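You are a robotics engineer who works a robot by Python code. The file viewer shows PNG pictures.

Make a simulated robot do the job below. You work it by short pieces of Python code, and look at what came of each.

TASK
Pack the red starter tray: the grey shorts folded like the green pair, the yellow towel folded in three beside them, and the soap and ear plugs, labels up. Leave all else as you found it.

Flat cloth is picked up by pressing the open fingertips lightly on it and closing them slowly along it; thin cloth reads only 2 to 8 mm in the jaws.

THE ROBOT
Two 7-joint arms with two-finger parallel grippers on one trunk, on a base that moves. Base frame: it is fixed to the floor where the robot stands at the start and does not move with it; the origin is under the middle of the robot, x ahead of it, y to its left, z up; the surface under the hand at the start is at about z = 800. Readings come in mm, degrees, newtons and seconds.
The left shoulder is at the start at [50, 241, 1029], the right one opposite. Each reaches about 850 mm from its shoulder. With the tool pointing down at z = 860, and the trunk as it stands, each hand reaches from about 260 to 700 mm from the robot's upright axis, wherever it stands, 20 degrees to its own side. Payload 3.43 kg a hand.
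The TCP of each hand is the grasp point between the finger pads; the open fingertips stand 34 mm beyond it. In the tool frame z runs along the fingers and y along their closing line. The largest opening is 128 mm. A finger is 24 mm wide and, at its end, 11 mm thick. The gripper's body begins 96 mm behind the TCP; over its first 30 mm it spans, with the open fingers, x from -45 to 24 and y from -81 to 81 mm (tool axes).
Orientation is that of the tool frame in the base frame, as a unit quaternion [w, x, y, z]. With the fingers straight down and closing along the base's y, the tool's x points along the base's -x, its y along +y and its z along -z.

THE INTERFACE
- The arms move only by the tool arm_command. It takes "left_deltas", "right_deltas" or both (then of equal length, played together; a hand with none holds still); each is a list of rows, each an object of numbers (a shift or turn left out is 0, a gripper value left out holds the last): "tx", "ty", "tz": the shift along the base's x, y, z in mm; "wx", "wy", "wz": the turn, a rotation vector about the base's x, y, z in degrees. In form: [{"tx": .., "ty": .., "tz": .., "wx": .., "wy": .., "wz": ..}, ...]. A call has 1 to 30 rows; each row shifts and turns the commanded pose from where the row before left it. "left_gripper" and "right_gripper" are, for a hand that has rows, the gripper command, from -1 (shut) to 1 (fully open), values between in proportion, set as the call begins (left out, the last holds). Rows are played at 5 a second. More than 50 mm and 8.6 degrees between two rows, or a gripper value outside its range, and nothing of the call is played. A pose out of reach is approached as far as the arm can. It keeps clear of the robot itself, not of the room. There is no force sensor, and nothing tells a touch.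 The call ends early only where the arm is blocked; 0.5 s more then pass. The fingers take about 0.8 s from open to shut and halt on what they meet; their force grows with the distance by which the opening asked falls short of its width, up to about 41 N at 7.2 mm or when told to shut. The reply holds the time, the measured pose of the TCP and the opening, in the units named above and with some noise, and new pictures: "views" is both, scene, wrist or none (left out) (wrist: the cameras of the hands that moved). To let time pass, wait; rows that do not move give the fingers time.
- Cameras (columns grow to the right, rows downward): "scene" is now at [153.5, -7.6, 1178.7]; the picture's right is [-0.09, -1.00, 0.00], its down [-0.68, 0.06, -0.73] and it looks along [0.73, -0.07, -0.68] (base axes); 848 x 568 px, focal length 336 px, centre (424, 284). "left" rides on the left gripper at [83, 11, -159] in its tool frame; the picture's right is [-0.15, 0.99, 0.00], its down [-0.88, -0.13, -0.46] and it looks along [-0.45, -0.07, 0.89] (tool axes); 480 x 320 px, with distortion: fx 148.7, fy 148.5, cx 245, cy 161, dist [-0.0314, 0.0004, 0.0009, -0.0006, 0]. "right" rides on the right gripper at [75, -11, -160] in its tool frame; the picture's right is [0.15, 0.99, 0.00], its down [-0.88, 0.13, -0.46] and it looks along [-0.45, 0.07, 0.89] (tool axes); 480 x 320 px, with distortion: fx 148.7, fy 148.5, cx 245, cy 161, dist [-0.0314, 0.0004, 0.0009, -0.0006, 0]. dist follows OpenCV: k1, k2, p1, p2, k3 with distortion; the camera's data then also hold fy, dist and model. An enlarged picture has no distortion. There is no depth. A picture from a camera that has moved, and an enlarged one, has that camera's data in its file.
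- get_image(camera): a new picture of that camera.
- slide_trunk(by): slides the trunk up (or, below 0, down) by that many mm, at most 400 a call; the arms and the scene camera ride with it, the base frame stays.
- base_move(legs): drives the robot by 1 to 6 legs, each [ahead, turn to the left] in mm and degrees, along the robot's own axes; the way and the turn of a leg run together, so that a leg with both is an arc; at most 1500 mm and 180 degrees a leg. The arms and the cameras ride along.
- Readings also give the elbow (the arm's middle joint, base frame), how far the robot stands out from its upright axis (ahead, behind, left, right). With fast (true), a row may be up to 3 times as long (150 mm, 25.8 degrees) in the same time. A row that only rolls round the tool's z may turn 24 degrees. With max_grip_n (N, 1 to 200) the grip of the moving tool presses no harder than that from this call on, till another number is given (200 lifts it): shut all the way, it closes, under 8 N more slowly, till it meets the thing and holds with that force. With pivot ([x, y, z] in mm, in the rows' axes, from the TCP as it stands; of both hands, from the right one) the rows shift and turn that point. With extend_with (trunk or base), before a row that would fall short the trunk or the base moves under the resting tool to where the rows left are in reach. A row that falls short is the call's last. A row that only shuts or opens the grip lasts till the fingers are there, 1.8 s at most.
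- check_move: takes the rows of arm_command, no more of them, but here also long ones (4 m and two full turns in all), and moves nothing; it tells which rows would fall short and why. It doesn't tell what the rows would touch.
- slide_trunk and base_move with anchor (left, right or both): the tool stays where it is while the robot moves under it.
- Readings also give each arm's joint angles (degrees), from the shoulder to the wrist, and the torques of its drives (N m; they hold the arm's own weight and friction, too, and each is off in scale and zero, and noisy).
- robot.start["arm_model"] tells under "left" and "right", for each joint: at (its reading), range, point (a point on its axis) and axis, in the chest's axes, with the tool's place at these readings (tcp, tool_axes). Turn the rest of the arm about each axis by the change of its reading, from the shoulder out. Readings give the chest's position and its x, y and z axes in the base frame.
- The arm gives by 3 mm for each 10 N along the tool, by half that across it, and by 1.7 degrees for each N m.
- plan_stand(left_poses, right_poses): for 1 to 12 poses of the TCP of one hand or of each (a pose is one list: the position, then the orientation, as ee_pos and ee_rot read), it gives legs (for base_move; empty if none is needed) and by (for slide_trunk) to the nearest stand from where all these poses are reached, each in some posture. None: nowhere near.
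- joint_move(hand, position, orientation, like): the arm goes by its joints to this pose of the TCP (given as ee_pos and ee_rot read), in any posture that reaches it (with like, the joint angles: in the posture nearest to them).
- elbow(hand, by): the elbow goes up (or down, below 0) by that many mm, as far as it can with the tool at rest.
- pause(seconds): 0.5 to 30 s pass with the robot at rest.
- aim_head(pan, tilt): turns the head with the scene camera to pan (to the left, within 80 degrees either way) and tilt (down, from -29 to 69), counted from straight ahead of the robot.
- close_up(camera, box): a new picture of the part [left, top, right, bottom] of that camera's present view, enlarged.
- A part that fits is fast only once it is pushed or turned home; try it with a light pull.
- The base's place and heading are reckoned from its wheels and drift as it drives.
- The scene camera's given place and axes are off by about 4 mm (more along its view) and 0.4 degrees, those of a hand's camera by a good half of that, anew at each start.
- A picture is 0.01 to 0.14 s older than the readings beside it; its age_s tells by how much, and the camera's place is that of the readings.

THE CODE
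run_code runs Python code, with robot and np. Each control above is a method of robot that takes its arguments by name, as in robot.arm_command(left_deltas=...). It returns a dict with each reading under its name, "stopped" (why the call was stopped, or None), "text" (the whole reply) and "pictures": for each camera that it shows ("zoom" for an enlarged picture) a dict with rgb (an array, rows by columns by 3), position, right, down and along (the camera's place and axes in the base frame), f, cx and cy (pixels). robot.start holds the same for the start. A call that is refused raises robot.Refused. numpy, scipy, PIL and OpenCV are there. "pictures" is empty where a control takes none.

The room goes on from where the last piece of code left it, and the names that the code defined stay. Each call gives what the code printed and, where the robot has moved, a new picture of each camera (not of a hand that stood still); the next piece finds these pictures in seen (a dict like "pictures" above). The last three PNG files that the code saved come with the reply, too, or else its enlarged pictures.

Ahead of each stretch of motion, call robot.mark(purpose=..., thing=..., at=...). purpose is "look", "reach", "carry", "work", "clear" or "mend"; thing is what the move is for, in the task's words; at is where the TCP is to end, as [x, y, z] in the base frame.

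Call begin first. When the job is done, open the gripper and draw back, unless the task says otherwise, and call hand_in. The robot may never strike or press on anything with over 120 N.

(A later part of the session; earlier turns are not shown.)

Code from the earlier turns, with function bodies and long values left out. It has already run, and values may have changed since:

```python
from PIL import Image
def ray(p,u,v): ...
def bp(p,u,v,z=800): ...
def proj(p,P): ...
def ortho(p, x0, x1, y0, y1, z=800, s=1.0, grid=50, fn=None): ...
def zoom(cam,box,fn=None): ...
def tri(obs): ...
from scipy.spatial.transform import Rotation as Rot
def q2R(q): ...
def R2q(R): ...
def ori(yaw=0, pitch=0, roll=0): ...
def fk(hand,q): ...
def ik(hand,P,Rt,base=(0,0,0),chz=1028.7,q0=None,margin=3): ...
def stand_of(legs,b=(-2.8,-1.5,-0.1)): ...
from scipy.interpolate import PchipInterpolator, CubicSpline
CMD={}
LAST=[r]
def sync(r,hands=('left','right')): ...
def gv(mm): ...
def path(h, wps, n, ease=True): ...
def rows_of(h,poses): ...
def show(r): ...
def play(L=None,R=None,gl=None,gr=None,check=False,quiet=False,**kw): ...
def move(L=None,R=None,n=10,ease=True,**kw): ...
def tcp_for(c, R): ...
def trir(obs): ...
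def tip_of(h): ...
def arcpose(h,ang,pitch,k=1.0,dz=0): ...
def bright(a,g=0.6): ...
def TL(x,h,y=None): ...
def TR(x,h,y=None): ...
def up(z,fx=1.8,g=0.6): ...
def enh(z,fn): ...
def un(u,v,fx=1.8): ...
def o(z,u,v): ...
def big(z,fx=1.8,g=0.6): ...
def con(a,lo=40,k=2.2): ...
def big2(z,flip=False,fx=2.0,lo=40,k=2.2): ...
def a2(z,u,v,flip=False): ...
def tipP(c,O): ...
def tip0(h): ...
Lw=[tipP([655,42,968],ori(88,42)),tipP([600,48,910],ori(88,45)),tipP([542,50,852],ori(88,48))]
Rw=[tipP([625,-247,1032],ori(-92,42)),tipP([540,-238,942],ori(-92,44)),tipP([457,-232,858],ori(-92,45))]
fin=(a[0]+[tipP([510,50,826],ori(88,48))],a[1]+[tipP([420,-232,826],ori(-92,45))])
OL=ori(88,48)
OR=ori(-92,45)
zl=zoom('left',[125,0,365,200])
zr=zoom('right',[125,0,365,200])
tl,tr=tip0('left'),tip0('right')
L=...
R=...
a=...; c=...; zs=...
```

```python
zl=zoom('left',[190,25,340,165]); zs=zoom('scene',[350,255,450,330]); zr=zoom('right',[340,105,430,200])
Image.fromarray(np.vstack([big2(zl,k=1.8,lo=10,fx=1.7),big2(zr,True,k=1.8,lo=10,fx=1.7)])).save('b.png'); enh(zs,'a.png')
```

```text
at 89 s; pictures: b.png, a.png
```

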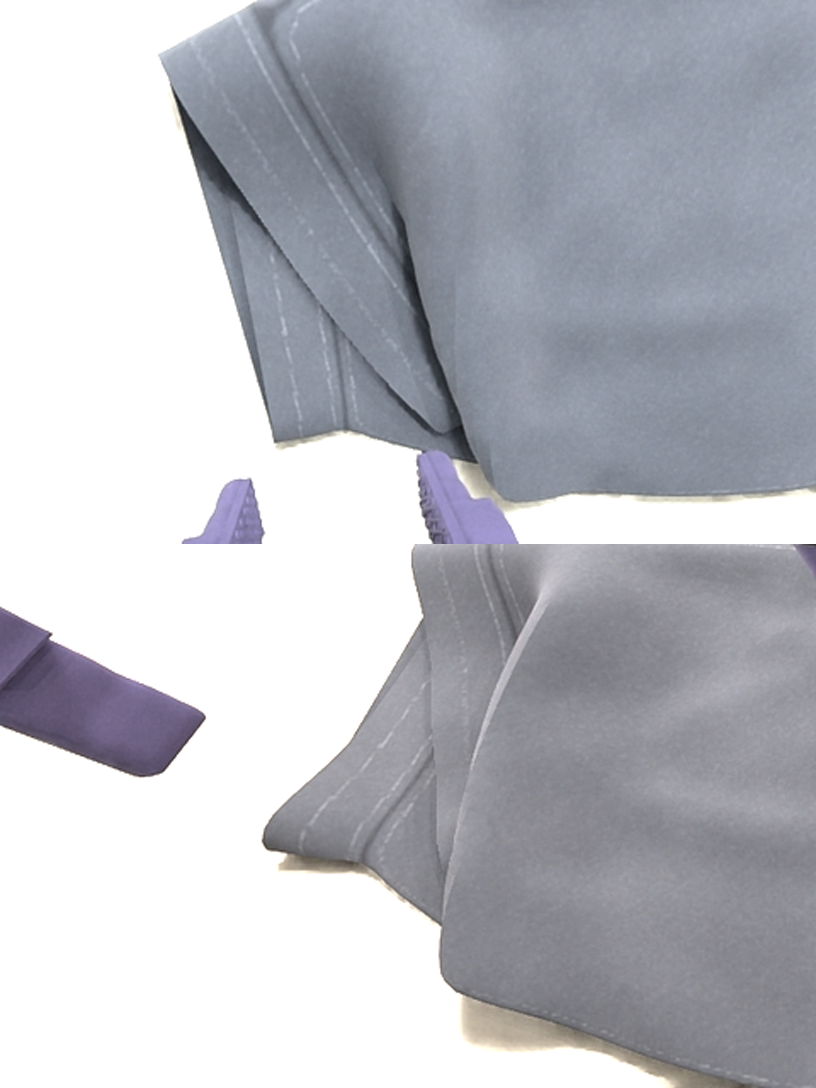

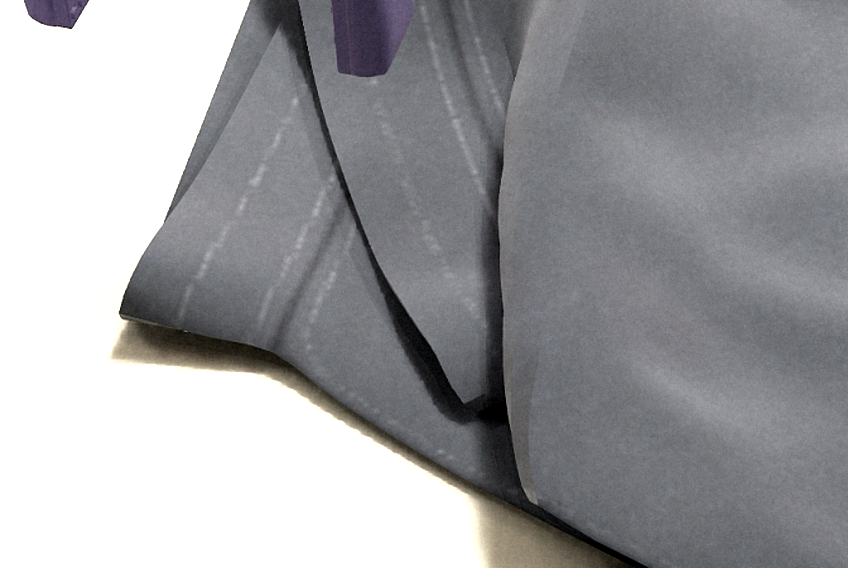

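```python
print(trir([(zs,464,403),(zl,(442+.5)/1.7-.5,(432+.5)/1.7-.5)]))
print('edge',[bp(zl,u/1.7,v/1.7,815) for u,v in [(400,393),(345,335),(300,280)]],'pleat',[bp(zl,u/1.7,v/1.7,828) for u,v in [(462,425),(440,360),(415,280)]])
def fing(c,yaw,off=69.5):
    O=ori(yaw,0); d=np.array([-np.sin(np.radians(yaw-180)),np.cos(np.radians(yaw-180)),0])
    return (np.array(c,float)+off*d+[0,0,34],O)
r=move([fing([562,91,850],192),fing([562,90,808.5],192)],n=8,gl=128)
r=move([fing([551,122,808.5],187),fing([546,156,809],182)],n=8,views='both')
zl=zoom('left',[250,60,440,200]); zs=zoom('scene',[340,225,470,330])
Image.fromarray(big2(zl,k=1.8,lo=10,fx=1.7)).save('b.png'); enh(zs,'a.png')
```

```text
(array([514.9,  79.4, 808.2]), [[-0.4, 0.1], [0.1, -0.0]])
edge [array([543.6,  96.8, 815. ]), array([579.1, 116.2, 815. ]), array([608.8, 129.8, 815. ])] pleat [array([522.5,  71.2, 828. ]), array([557. ,  75.6, 828. ]), array([594.5,  79.5, 828. ])]
left [547.2 158.4 842.9] err [-0.4  0.4  0.4] rot err 0.2 gap 127.7 q [  76.   20.  -74.   62. -107.   94.   51.] tq [15.01, -0.09, 7.08, 2.77]
right [ 479.1 -229.7  969.8] err [-0.9  0.3 -0.2] rot err 0.2 gap 69.7 q [ 100.   41.  -91.   86.  -83.   96. -124.] tq [14.71, -1.43, 5.22, -0.86]
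t 90.5 base [-39.8, -0.4, 0.0] chest [-37.5, 2.0, 1130.9] stopped None
left [543.  225.8 843.2] err [-0.6  0.3  0.2] rot err 0.4 gap 127.7 q [  76.   29.  -73.   66. -105.   93.   36.] tq [14.35, 0.51, 7.64, 3.12]
right [ 479.2 -229.8  969.8] err [-0.8  0.2 -0.2] rot err 0.2 gap 69.7 q [ 100.   41.  -91.   86.  -83.   96. -124.] tq [14.3, -1.14, 5.92, -0.5]
t 92.7 base [-39.8, -0.4, 0.0] chest [-37.5, 1.9, 1130.9] stopped None
at 93 s; pictures: scene, left, b.png, a.png
```

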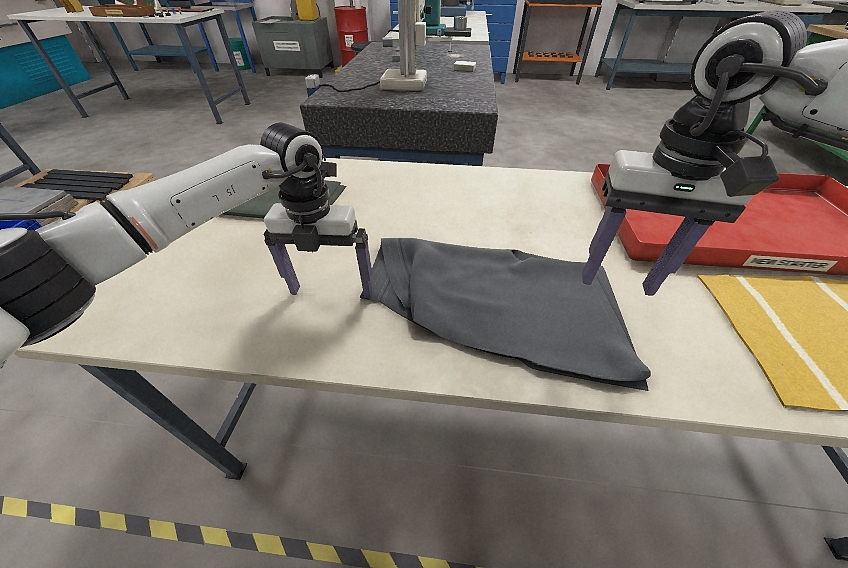

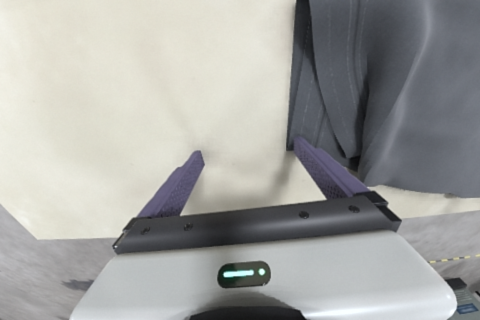

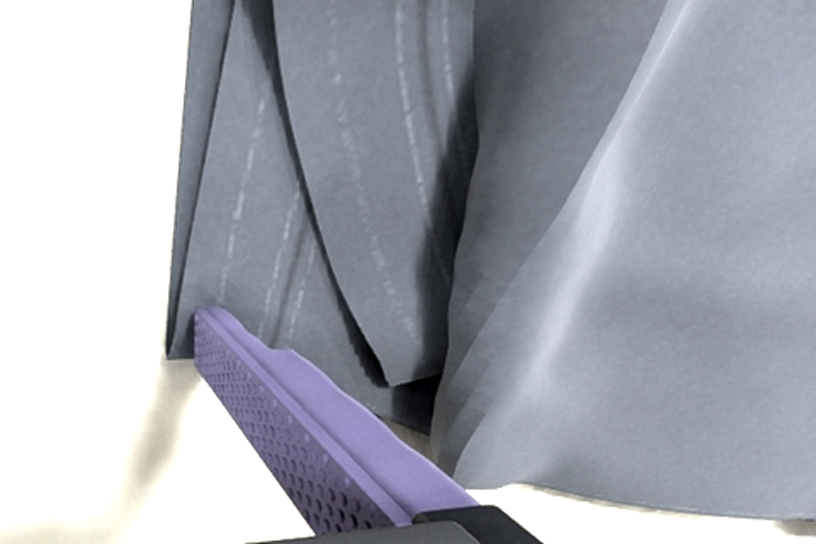

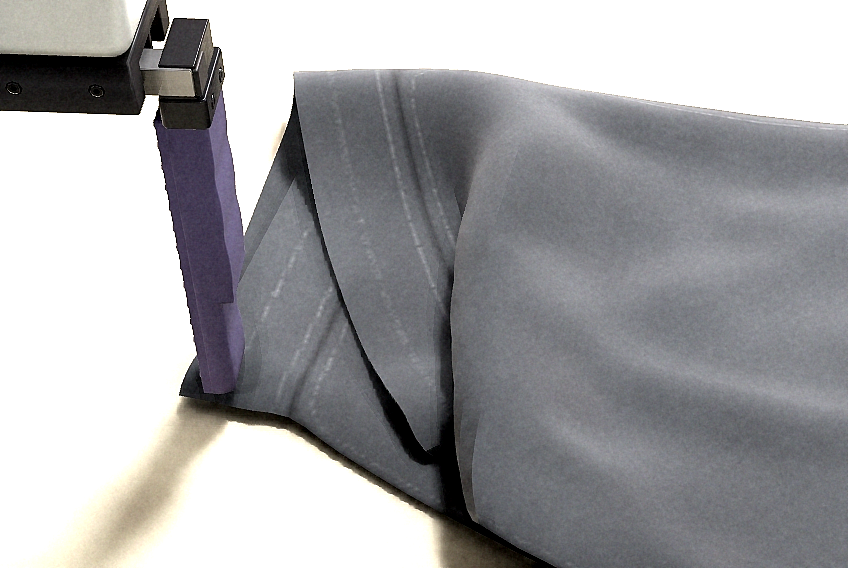

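```python
r=move([fing([548,148,824],184),fing([557,100,832],191),fing([560,91,822],192),fing([560,91,805],192)],n=9)
for k in range(3):
    e=r['left_ee_pos'][2]-CMD['left'][0][2]
    if e>0.9: break
    r=play([(CMD['left'][0]+[0,0,-1.2],CMD['left'][1])])
z0=CMD['left'][0][2]-34
r=move([fing([550,122,z0],187),fing([546,152,z0],183)],n=8,views='both')
zl=zoom('left',[250,60,440,200]); zs=zoom('scene',[340,225,470,330])
Image.fromarray(big2(zl,k=1.8,lo=10,fx=1.7)).save('b.png'); enh(zs,'a.png')
```

```text
left [545.1 158.7 839.3] err [-0.5 -0.3  0.3] rot err 0.4 gap 127.7 q [  76.   21.  -74.   62. -106.   93.   51.] tq [14.11, 0.7, 6.97, 3.17]
right [ 479.1 -229.7  969.9] err [-0.9  0.3 -0.1] rot err 0.2 gap 69.7 q [ 100.   41.  -91.   86.  -83.   96. -124.] tq [14.45, -0.44, 5.89, -0.76]
t 94.9 base [-39.8, -0.4, 0.0] chest [-37.6, 2.0, 1130.9] stopped None
left [545.1 159.  839. ] err [-0.5  0.   1.2] rot err 0.6 gap 127.7 q [  76.   21.  -74.   62. -106.   93.   51.] tq [13.95, 0.0, 6.36, 2.36]
right [ 479.1 -229.8  969.8] err [-0.9  0.2 -0.2] rot err 0.2 gap 69.7 q [ 100.   41.  -91.   86.  -83.   96. -124.] tq [14.43, -0.92, 5.5, -0.84]
t 95.5 base [-39.8, -0.5, 0.0] chest [-37.6, 1.9, 1130.9] stopped None
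left [541.7 221.7 838.9] err [-0.7  0.3  1.1] rot err 0.5 gap 127.8 q [  75.   29.  -74.   66. -105.   92.   37.] tq [13.53, 1.19, 6.29, 2.4]
right [ 479.  -229.8  969.8] err [-1.   0.2 -0.2] rot err 0.2 gap 69.7 q [ 100.   41.  -91.   86.  -83.   96. -124.] tq [14.61, -1.34, 5.92, -0.18]
t 97.5 base [-39.8, -0.4, 0.0] chest [-37.7, 1.9, 1130.9] stopped None
at 98 s; pictures: scene, left, b.png, a.png
```

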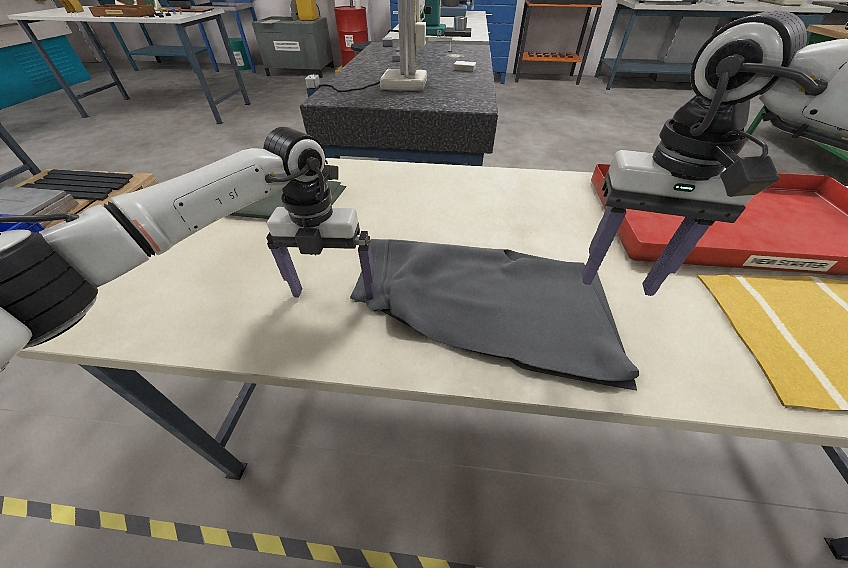

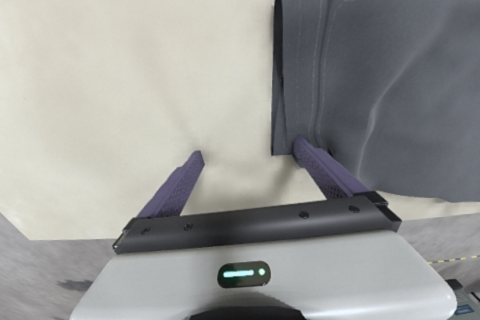

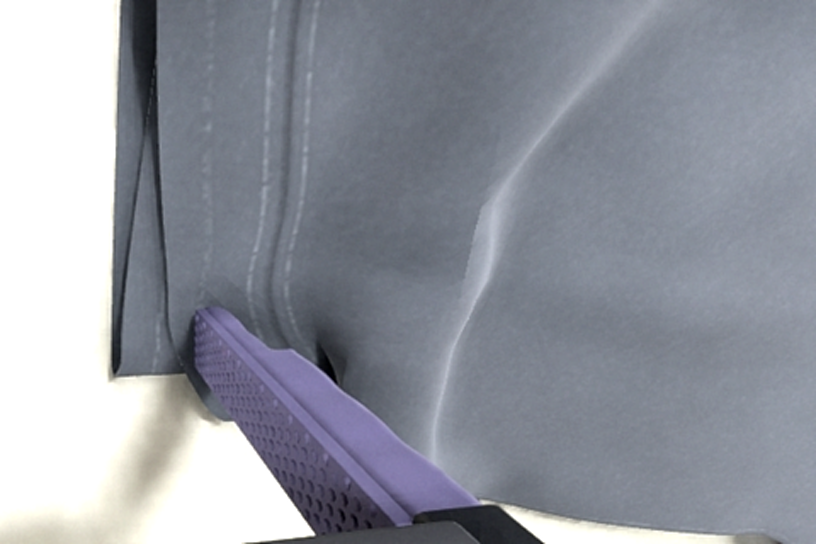

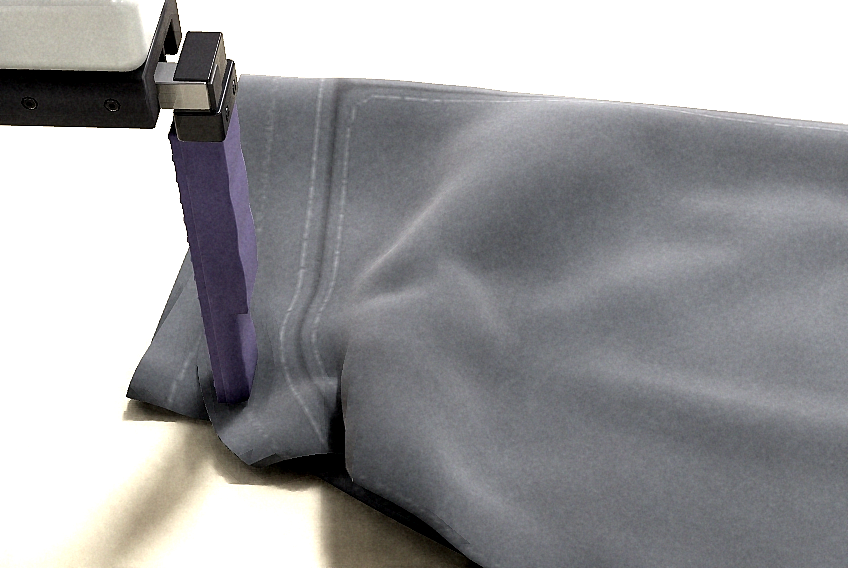

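```python
robot.mark(purpose='clear',thing='grey shorts',at=[400,150,935])
r=move([([540,221,870],ori(183,0)),([400,190,935],ori(180,10))],n=8,gl=70)
robot.mark(purpose='reach',thing='grey shorts',at=[680,-82,838])
r=robot.base_move(legs=[[140,0]]); sync(r); show(r)
zs=zoom('scene',[300,250,720,530]); enh(zs,'a.png')
o2=ortho(zs,350,760,-400,250,z=810,s=1.5)
Image.fromarray(bright(o2.astype(float),0.7)).save('c.png')
```

```text
left [400.6 189.8 935.3] err [ 0.6 -0.2  0.3] rot err 0.4 gap 70.5 q [  78.   46.  -68.  117. -101.  101.   67.] tq [11.2, 0.27, 8.0, 1.27]
right [ 479.2 -229.8  969.8] err [-0.8  0.2 -0.2] rot err 0.2 gap 69.7 q [ 100.   41.  -91.   86.  -83.   96. -124.] tq [14.37, -0.63, 5.75, -0.73]
t 100.2 base [-39.8, -0.4, 0.0] chest [-37.4, 1.9, 1130.9] stopped None
left [541.4 190.9 935.2] err [0. 0. 0.] rot err 0.0 gap 70.5 q [  78.   46.  -68.  117. -101.  101.   67.] tq [10.82, 0.96, 8.08, 1.89]
right [ 620.7 -228.6  969.5] err [0. 0. 0.] rot err 0.0 gap 69.7 q [ 100.   41.  -91.   86.  -83.   96. -124.] tq [14.57, -1.09, 5.95, -0.16]
t 101.8 base [102.8, 4.3, 0.3] chest [103.6, 2.5, 1130.9] stopped None
at 102 s; pictures: scene, right, left, a.png, c.png
```

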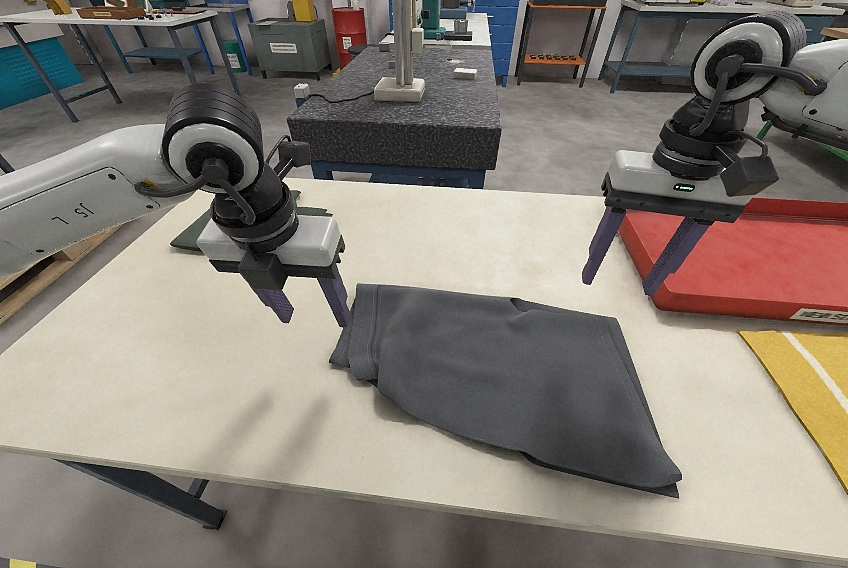

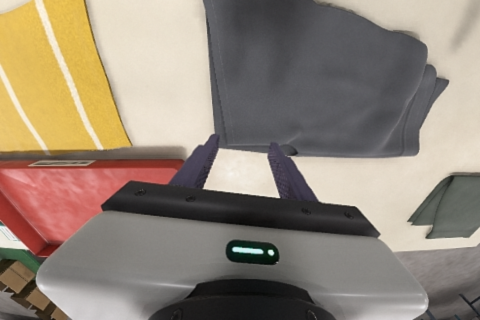

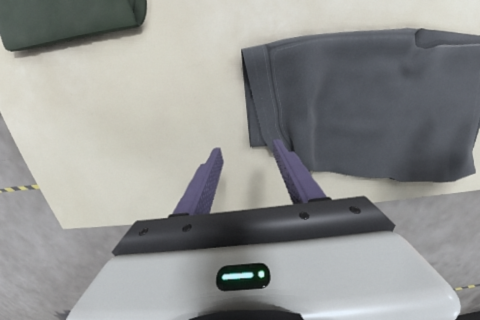

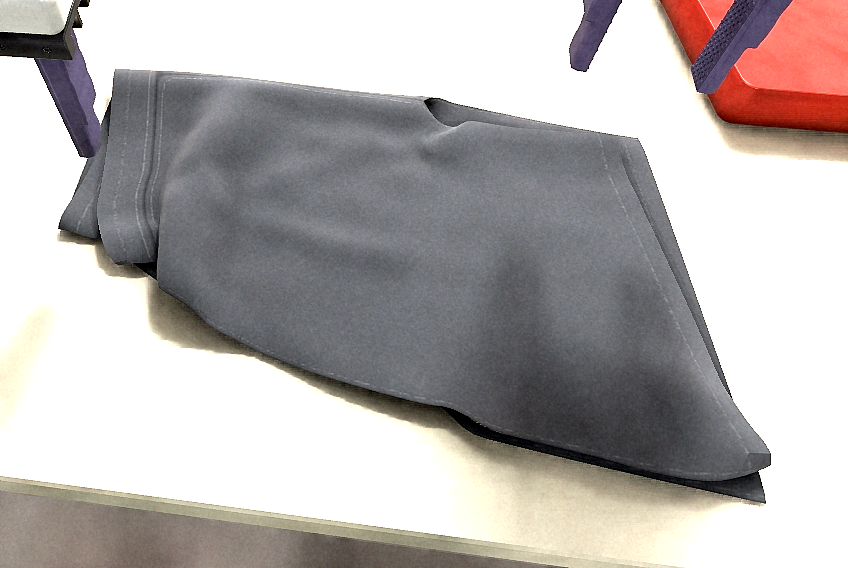

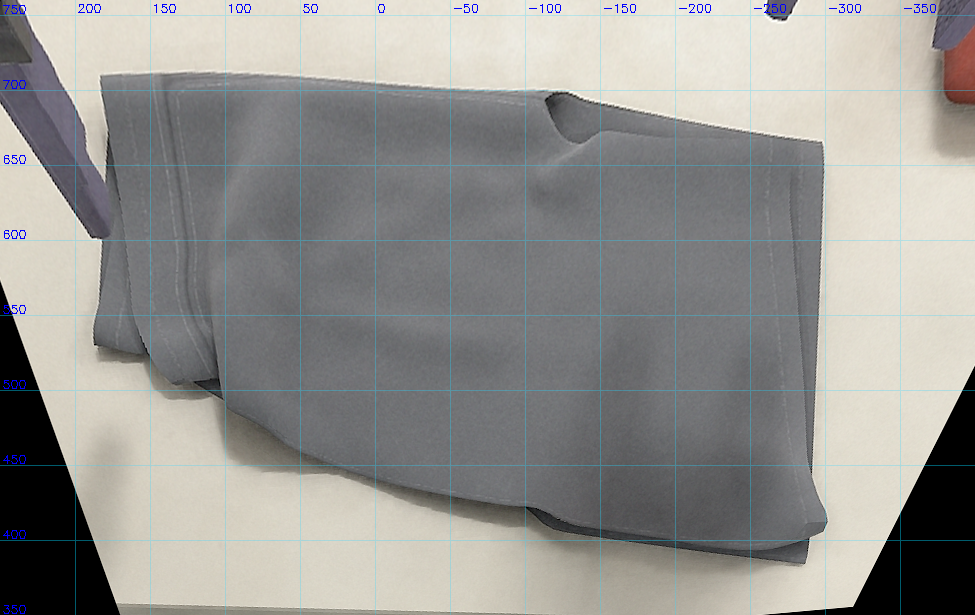

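```python
OL=ori(177.5,15); OR=ori(-2.5,0)
gL=tcp_for([449,-67,805],OL); gR=tcp_for([677,-77,805],OR); print(gL,gR)
a=(path('left',[([470,20,925],OL),(gL+[0,0,45],OL)],11),path('right',[([672,-120,935],OR),(gR+[0,0,45],OR)],11))
c=play(a[0]+[(gL,OL)],a[1]+[(gR,OR)],check=True)
if 'every row' in c['text']:
    r=play(*a,gl=72,gr=72,views='both')
    o1=ortho(r['pictures']['left'],350,760,-300,150,z=810,s=1.3); o2=ortho(r['pictures']['right'],350,760,-300,150,z=815,s=1.3)
    Image.fromarray(bright(np.hstack([o1,o2]).astype(float),0.7)).save('c.png')
```

```text
[451.8 -67.5 840.9] [677. -77. 839.]
every row is in reach
left_deltas max step 45.0 1.0315630053823175
right_deltas max step 45.0 1.3107118577685948
left [451.4 -67.  886.1] err [-0.4  0.5  0.2] rot err 0.3 gap 71.5 q [  85.    0.  -90.  108. -109.   96.  104.] tq [10.02, 0.2, 8.48, 1.82]
right [677.8 -76.8 884.7] err [0.8 0.2 0.7] rot err 0.4 gap 71.8 q [  90.   12.  -93.   60.  -88.   88. -130.] tq [16.87, -0.33, 4.49, 0.3]
t 104.9 base [104.5, 2.6, 0.2] chest [103.9, 2.5, 1134.5] stopped None
at 105 s; pictures: scene, right, left, c.png
```

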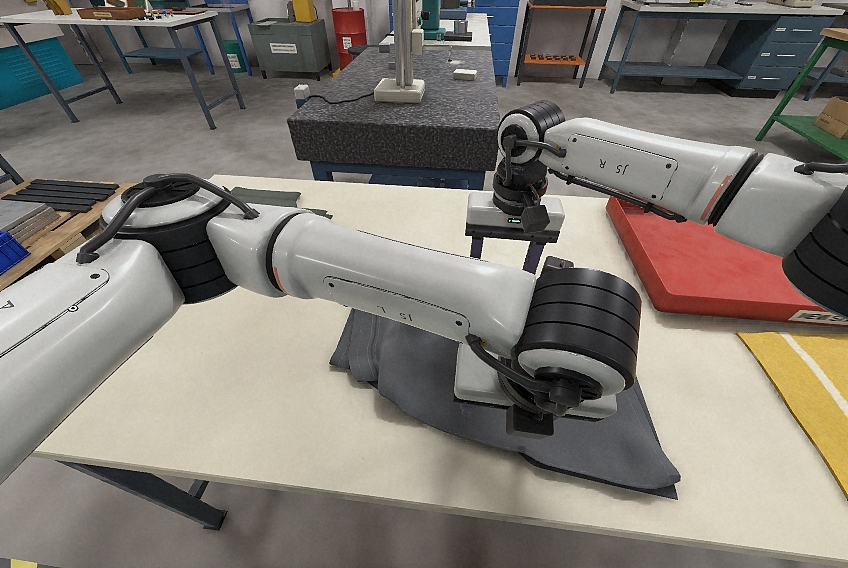

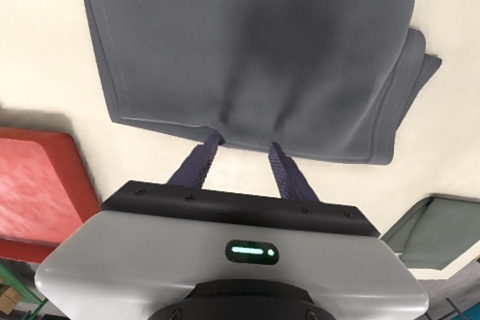

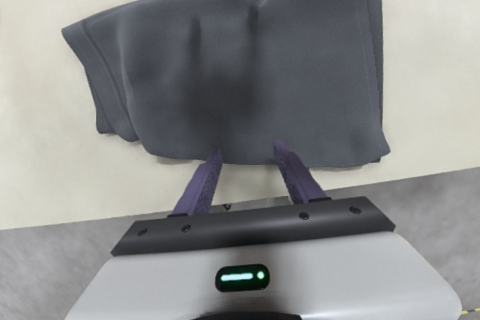

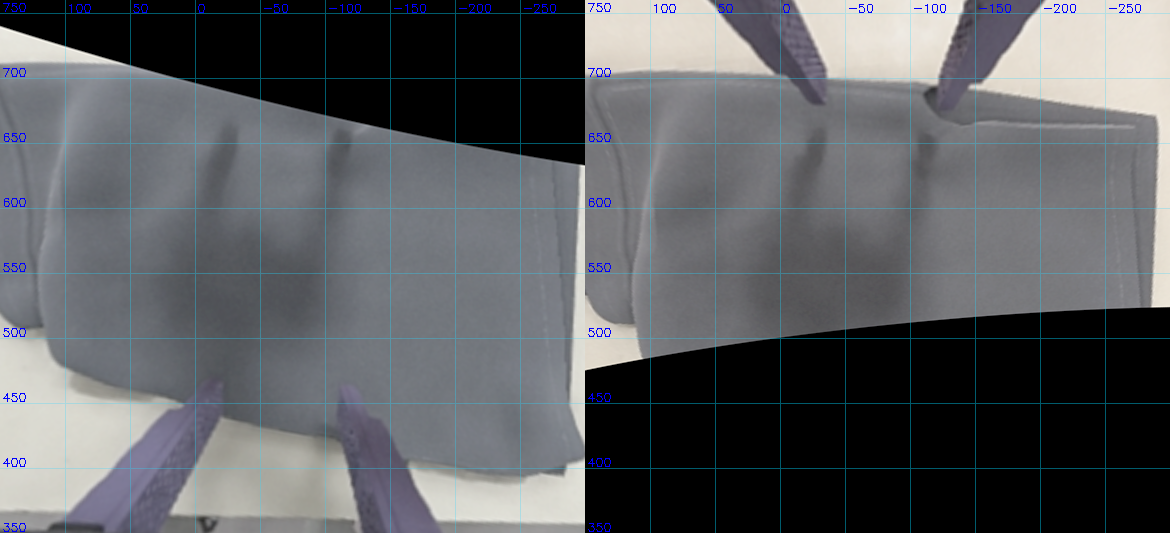

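```python
robot.mark(purpose='work',thing='grey shorts',at=[673,-76,835])
gL=tcp_for([449,-66,801],OL); gR=tcp_for([673,-76,801],OR)
r=move([(gL,OL)],[(gR,OR)],n=6)
for g2 in (58,44,30,16,0):
    r=play([CMD['left']],[CMD['right']],gl=g2,gr=g2,quiet=True)
    print(r['clock'],r['left_finger_gap'],r['right_finger_gap'],r['left_ee_pos'],r['right_ee_pos'])
zl=zoom('left',[125,40,365,200]); zr=zoom('right',[125,40,365,200])
Image.fromarray(np.vstack([big2(zl,k=2.2,lo=10,fx=1.7),big2(zr,k=2.2,lo=10,fx=1.7)])).save('b.png')
```

```text
left [450.9 -66.1 840.1] err [-0.9  0.4  3.2] rot err 0.5 gap 71.2 q [  80.    0.  -95.  107. -115.   92.  104.] tq [8.24, -0.39, 6.02, 2.15]
right [673.7 -76.  839. ] err [0.7 0.  4. ] rot err 0.3 gap 71.6 q [  86.   12.  -95.   60.  -91.   83. -129.] tq [12.78, -0.78, 3.0, 0.59]
t 106.4 base [104.5, 2.6, 0.2] chest [102.7, 2.8, 1134.9] stopped None
108.8 56.9 57.5 [450.6, -66.9, 840.0] [673.8, -75.2, 838.8]
109.8 43.6 42.6 [450.3, -67.3, 840.0] [673.5, -74.9, 838.9]
110.8 29.2 29.6 [450.9, -67.3, 840.0] [673.6, -74.9, 839.2]
112.3 18.6 17.0 [450.6, -66.5, 840.1] [673.7, -74.7, 839.4]
113.5 8.7 8.8 [450.5, -66.7, 840.4] [673.5, -75.7, 840.0]
at 114 s; pictures: scene, right, left, b.png
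```

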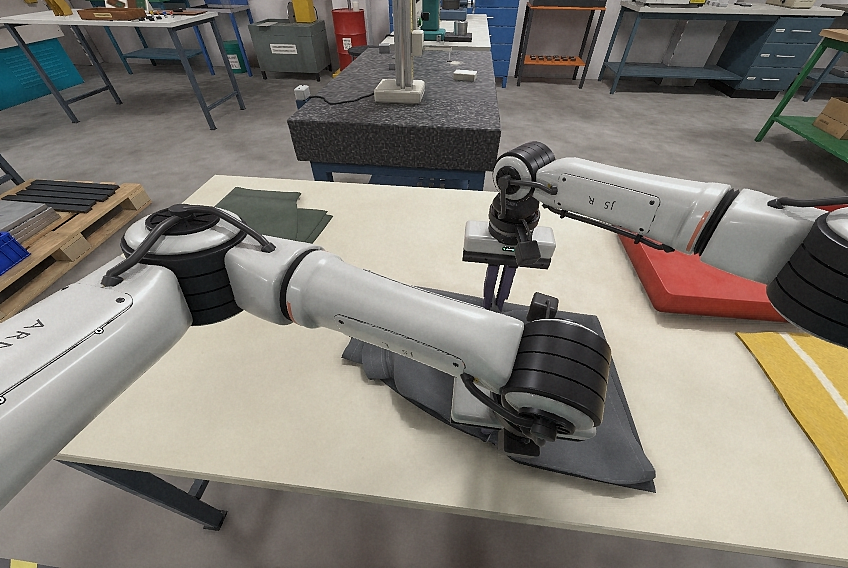

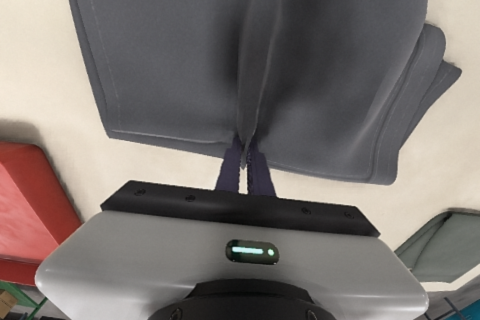

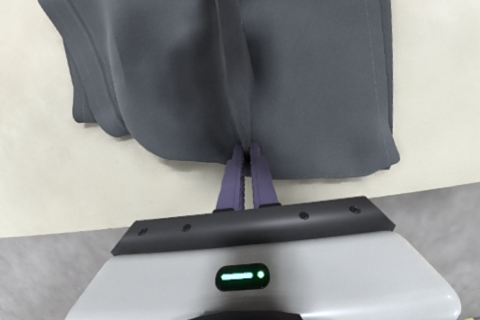

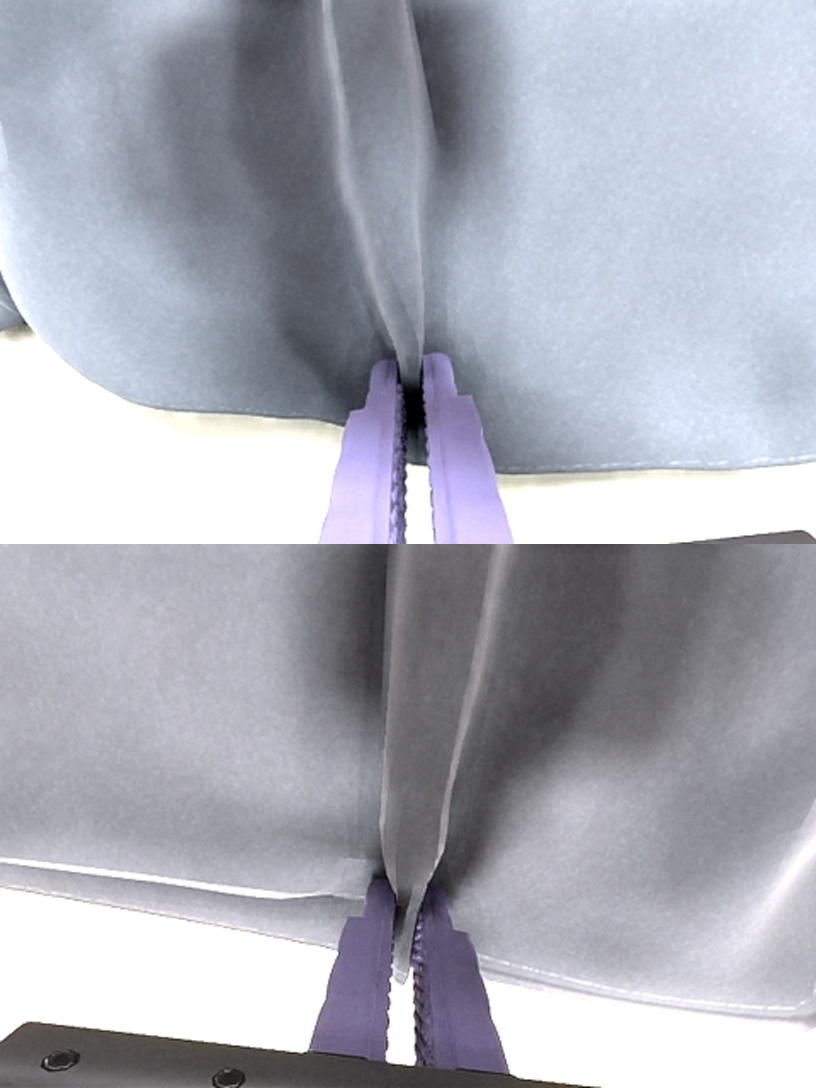

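```python
robot.mark(purpose='carry',thing='grey shorts',at=[673,-76,1050])
r=move([(CMD['left'][0]+[-2,0,100],OL)],[(CMD['right'][0]+[1,0,100],OR)],n=8,views='both')
zl=zoom('left',[60,0,420,240]); zr=zoom('right',[60,0,420,240])
Image.fromarray(np.vstack([big2(zl,k=2.0,lo=10,fx=1.7),big2(zr,k=2.0,lo=10,fx=1.7)])).save('b.png')
zs=zoom('scene',[330,290,690,530]); enh(zs,'a.png')
```

```text
left [449.  -66.3 936.8] err [-0.8  0.2 -0.1] rot err 0.2 gap 8.5 q [  93.   -0.  -86.  108. -100.   97.  104.] tq [10.1, 0.0, 8.65, 0.8]
right [674.1 -76.  935.6] err [0.1 0.  0.6] rot err 0.3 gap 8.5 q [  96.   13.  -92.   61.  -85.   92. -129.] tq [16.53, -0.45, 5.42, -0.65]
t 115.7 base [104.5, 2.6, 0.2] chest [104.0, 2.5, 1130.0] stopped None
at 116 s; pictures: scene, right, left, b.png, a.png
```

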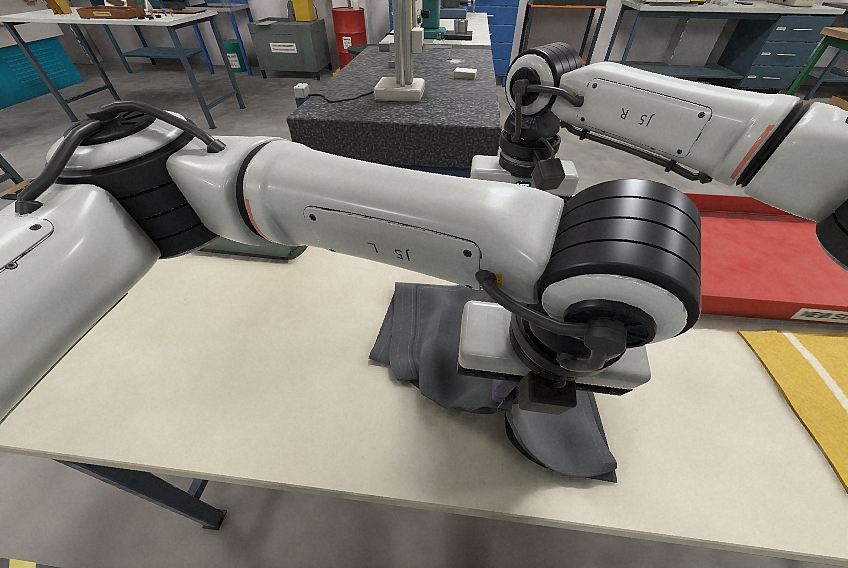

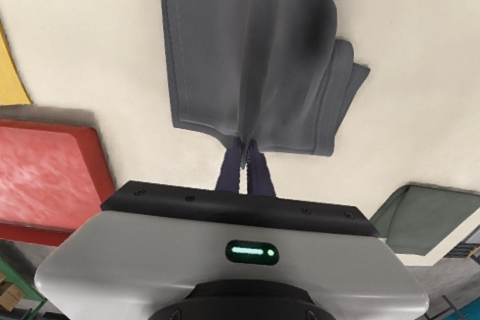

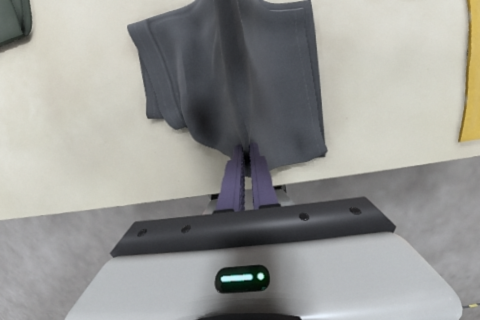

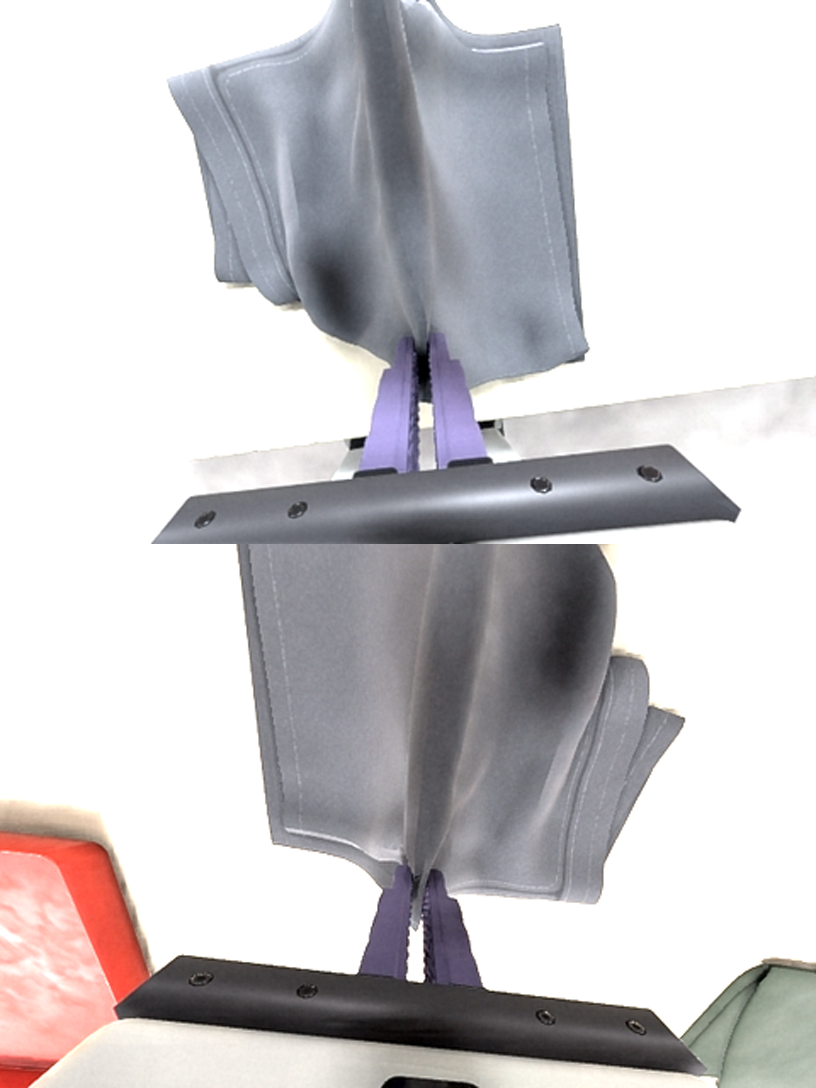

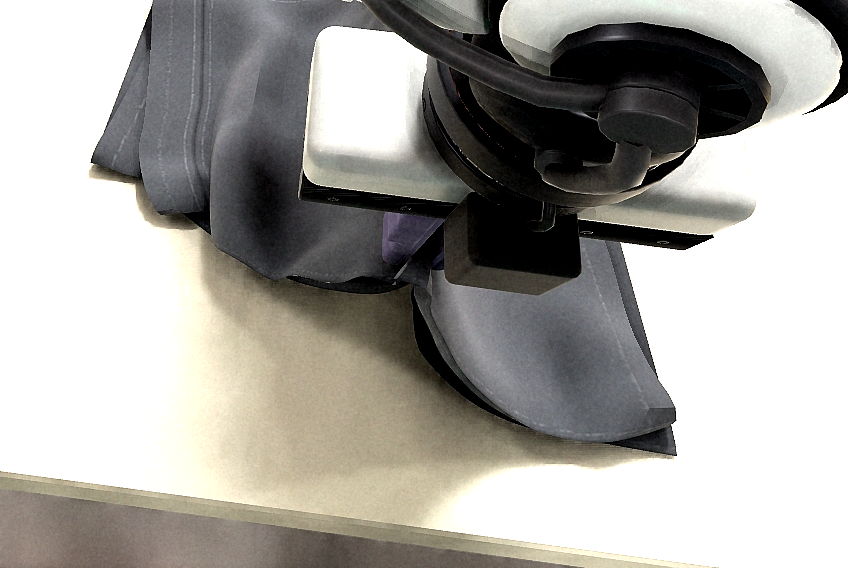

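```python
T0={h:(tip0(h),CMD[h][1]) for h in CMD}; M0=(T0['left'][0]+T0['right'][0])/2
sp=T0['right'][0]-T0['left'][0]; psi0=np.degrees(np.arctan2(sp[1],sp[0])); print(M0,np.linalg.norm(sp),psi0)
def pair(M,psi,phi,spread=0):
    # M: midpoint of the fingertips; psi: heading of the line left->right hand; phi: lean about that line, fingers towards the waist side
    Rr=Rot.from_euler('z',psi,degrees=True)*Rot.from_euler('x',phi,degrees=True)*Rot.from_euler('z',-psi0,degrees=True)
    out=[]
    for h,sg in (('left',-1),('right',1)):
        d=T0[h][0]-M0; d=d*(1+spread/np.linalg.norm(sp))
        out.append(tipP(np.array(M,float)+Rr.apply(d),Rr*T0[h][1]))
    return out
def pairpath(keys,n,ease=True):
    K=np.array(keys,float); d=[max(np.linalg.norm(K[i+1,:3]-K[i,:3]),3*abs(K[i+1,3]-K[i,3]),3*abs(K[i+1,4]-K[i,4]),1e-3) for i in range(len(K)-1)]
    s=np.r_[0,np.cumsum(d)]; s/=s[-1]; t=np.arange(1,n+1)/n
    if ease: t=0.5*t+0.5*(0.5-0.5*np.cos(np.pi*t))
    V=PchipInterpolator(s,K)(np.clip(t,0,1)); pp=[pair(v[:3],v[3],v[4],v[5]) for v in V]
    return [p[0] for p in pp],[p[1] for p in pp]
keys=[list(M0)+[psi0,0,2],[568,-68,990,-6,3,4],[585,-50,1060,-35,15,4],[620,-15,1110,-75,30,4],[635,0,1120,-90,35,4]]
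a=pairpath(keys,22)
c=play(*a,check=True)
```

```text
[566.3 -71.3 902.6] 215.6505878726034 -2.518882470163522
every row is in reach
left_deltas max step 26.147995007556467 8.715149955164824
right_deltas max step 19.292130923712662 8.715149955164824
at 116 s; pictures: scene
```

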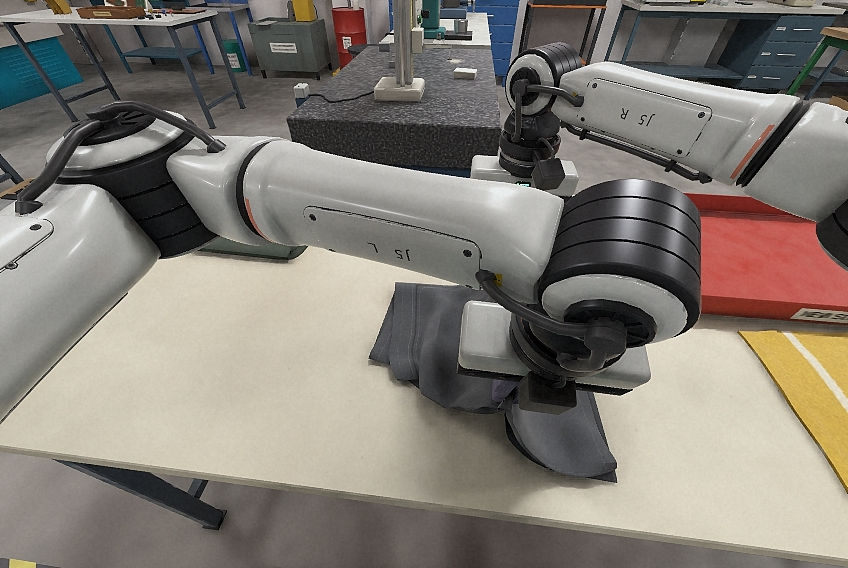

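```python
robot.mark(purpose='carry',thing='grey shorts',at=[615,-108,1148])
a=pairpath(keys,25)
r=play(*a,views='both'); PK=keys[-1]
zs=zoom('scene',[250,60,700,420]); enh(zs,'a.png')
```

```text
left [ 614.2  119.2 1147.3] err [-0.7  0.6 -0.7] rot err 0.2 gap 6.5 q [112.  43. -78. 108. -92.  82. -26.] tq [11.16, -0.01, 8.97, -1.31]
right [ 617.2 -109.7 1147.3] err [0.8 0.1 0.7] rot err 0.4 gap 7.9 q [120.  32. -87. 103. -94.  92. -19.] tq [13.11, 0.23, 5.44, -3.1]
t 121.2 base [104.5, 2.6, 0.2] chest [104.1, 2.4, 1130.5] stopped None
at 121 s; pictures: scene, right, left, a.png
```

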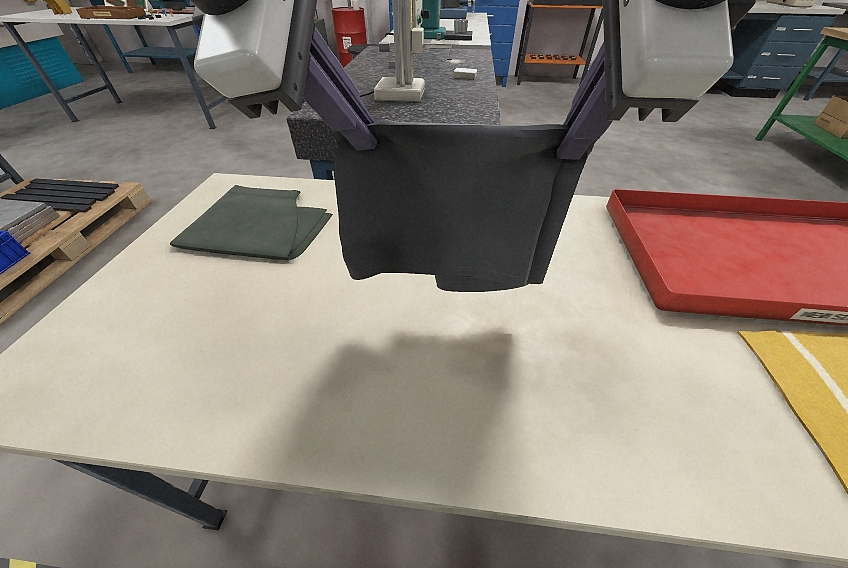

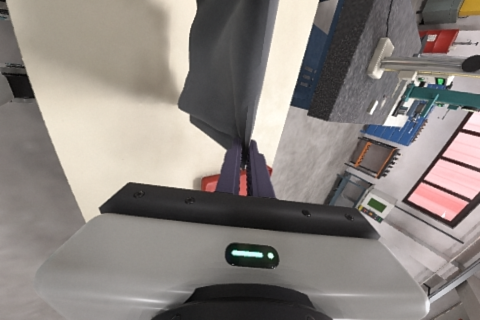

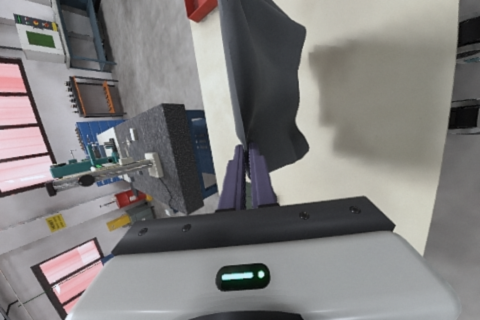

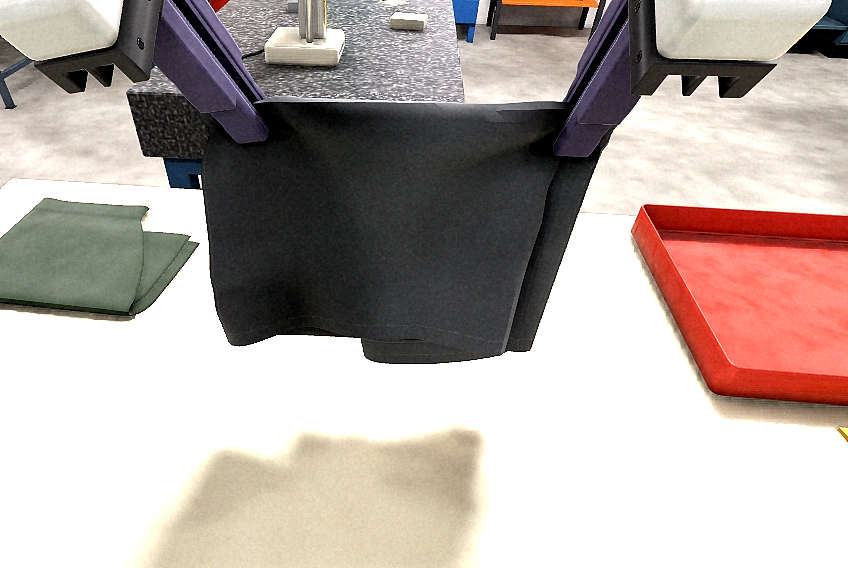

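```python
robot.mark(purpose='carry',thing='grey shorts',at=[725,-690,1148])
r=robot.base_move(legs=[[0,-90.2],[520,0],[77,88.3],[58,0]]); LAST[0]=r
b0=(104.5,2.6,0.2)
sync(r); show(r); print(r['text'][:200])
S11=r['pictures']['scene']
ortho(S11,350,1150,-1350,-250,z=850,s=1.0,fn='b.png');
```

```text
left [ 719.2 -470.5 1147.8] err [0. 0. 0.] rot err 0.0 gap 6.0 q [112.  42. -78. 108. -92.  82. -26.] tq [11.12, -0.28, 8.91, -1.79]
right [ 715.2 -698.6 1146.5] err [0. 0. 0.] rot err 0.0 gap 7.5 q [120.  32. -87. 104. -94.  92. -19.] tq [12.81, -0.73, 5.67, -2.94]
t 133.1 base [207.7, -572.9, -1.5] chest [206.0, -572.0, 1130.4] stopped None
clock: 133.1
left_ee_pos: [719.2, -470.5, 1147.8]
left_ee_rot: [0.122, -0.63, 0.704, -0.304]
left_finger_gap: 6.0
left_joint angles: [111.9, 42.5, -77.7, 108.1, -92.2, 82.3, -26.0]
left_joint torques:
at 133 s; pictures: scene, right, left, b.png
```

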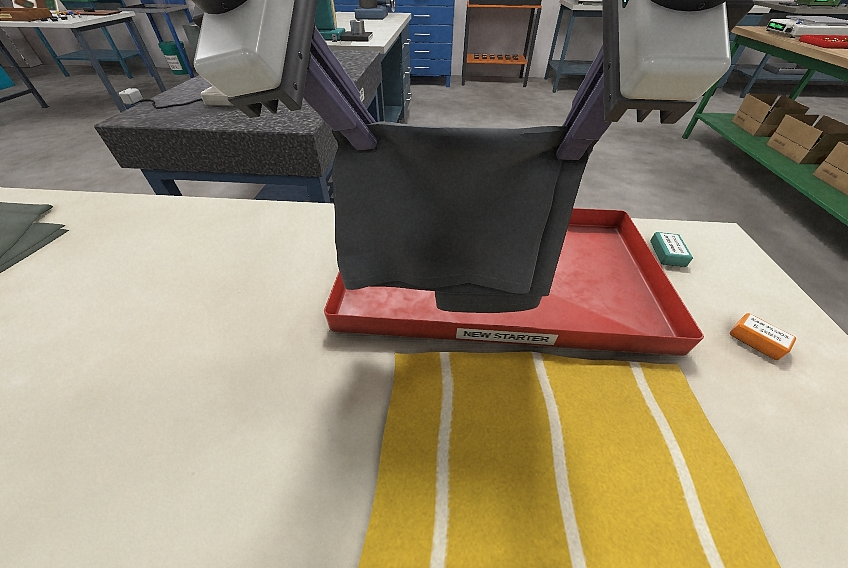

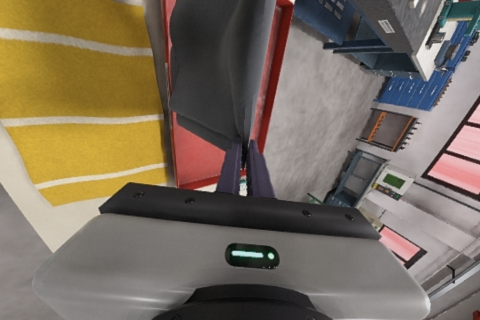

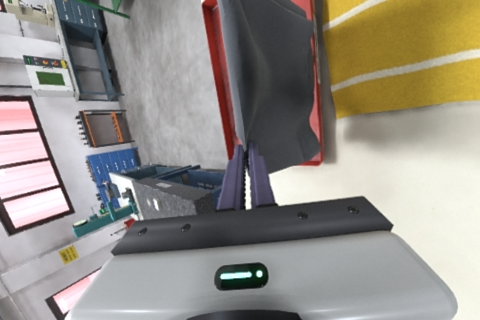

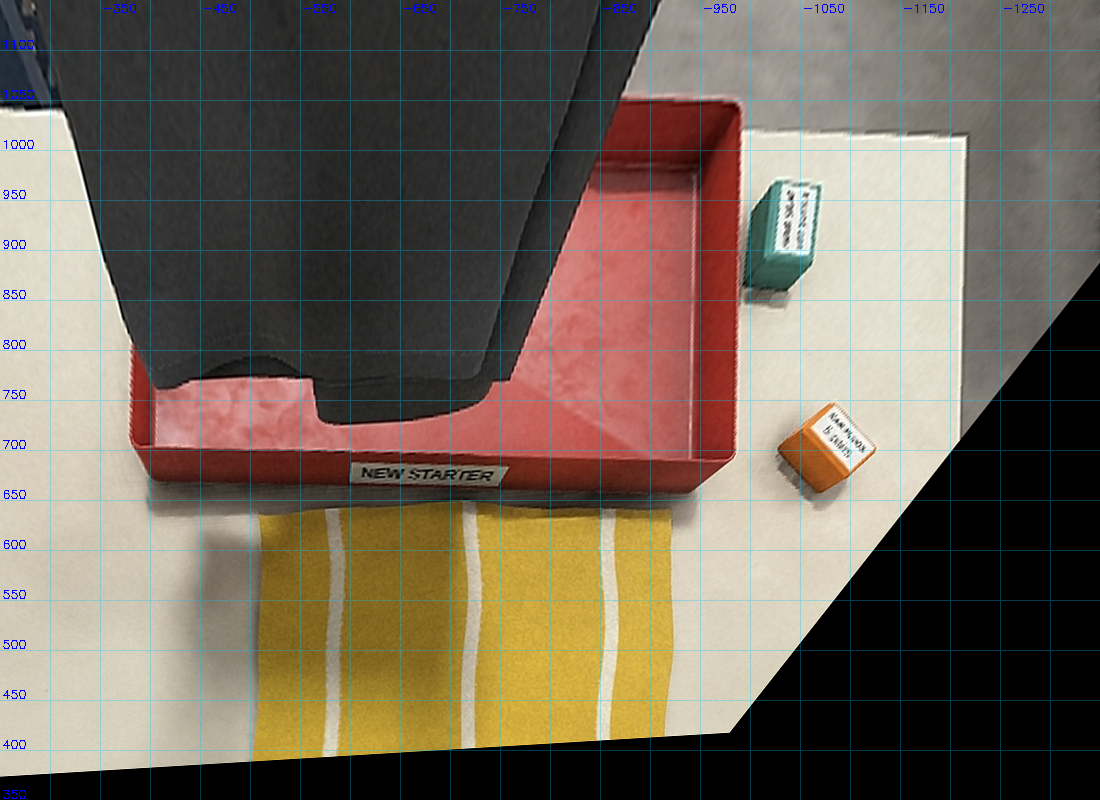

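```python
zs=zoom('scene',[310,110,640,345]); enh(zs,'a.png')
zl=zoom('left',[190,0,400,190]); zr=zoom('right',[120,0,330,190])
Image.fromarray(np.vstack([big2(zl,k=2.0,lo=10,fx=1.7),big2(zr,k=2.0,lo=10,fx=1.7)])).save('b.png')
print(tip0('left'),tip0('right'))
```

```text
[ 738.1 -479.8 1121.1] [ 734.7 -699.3 1118.7]
at 136 s; pictures: a.png, b.png
```

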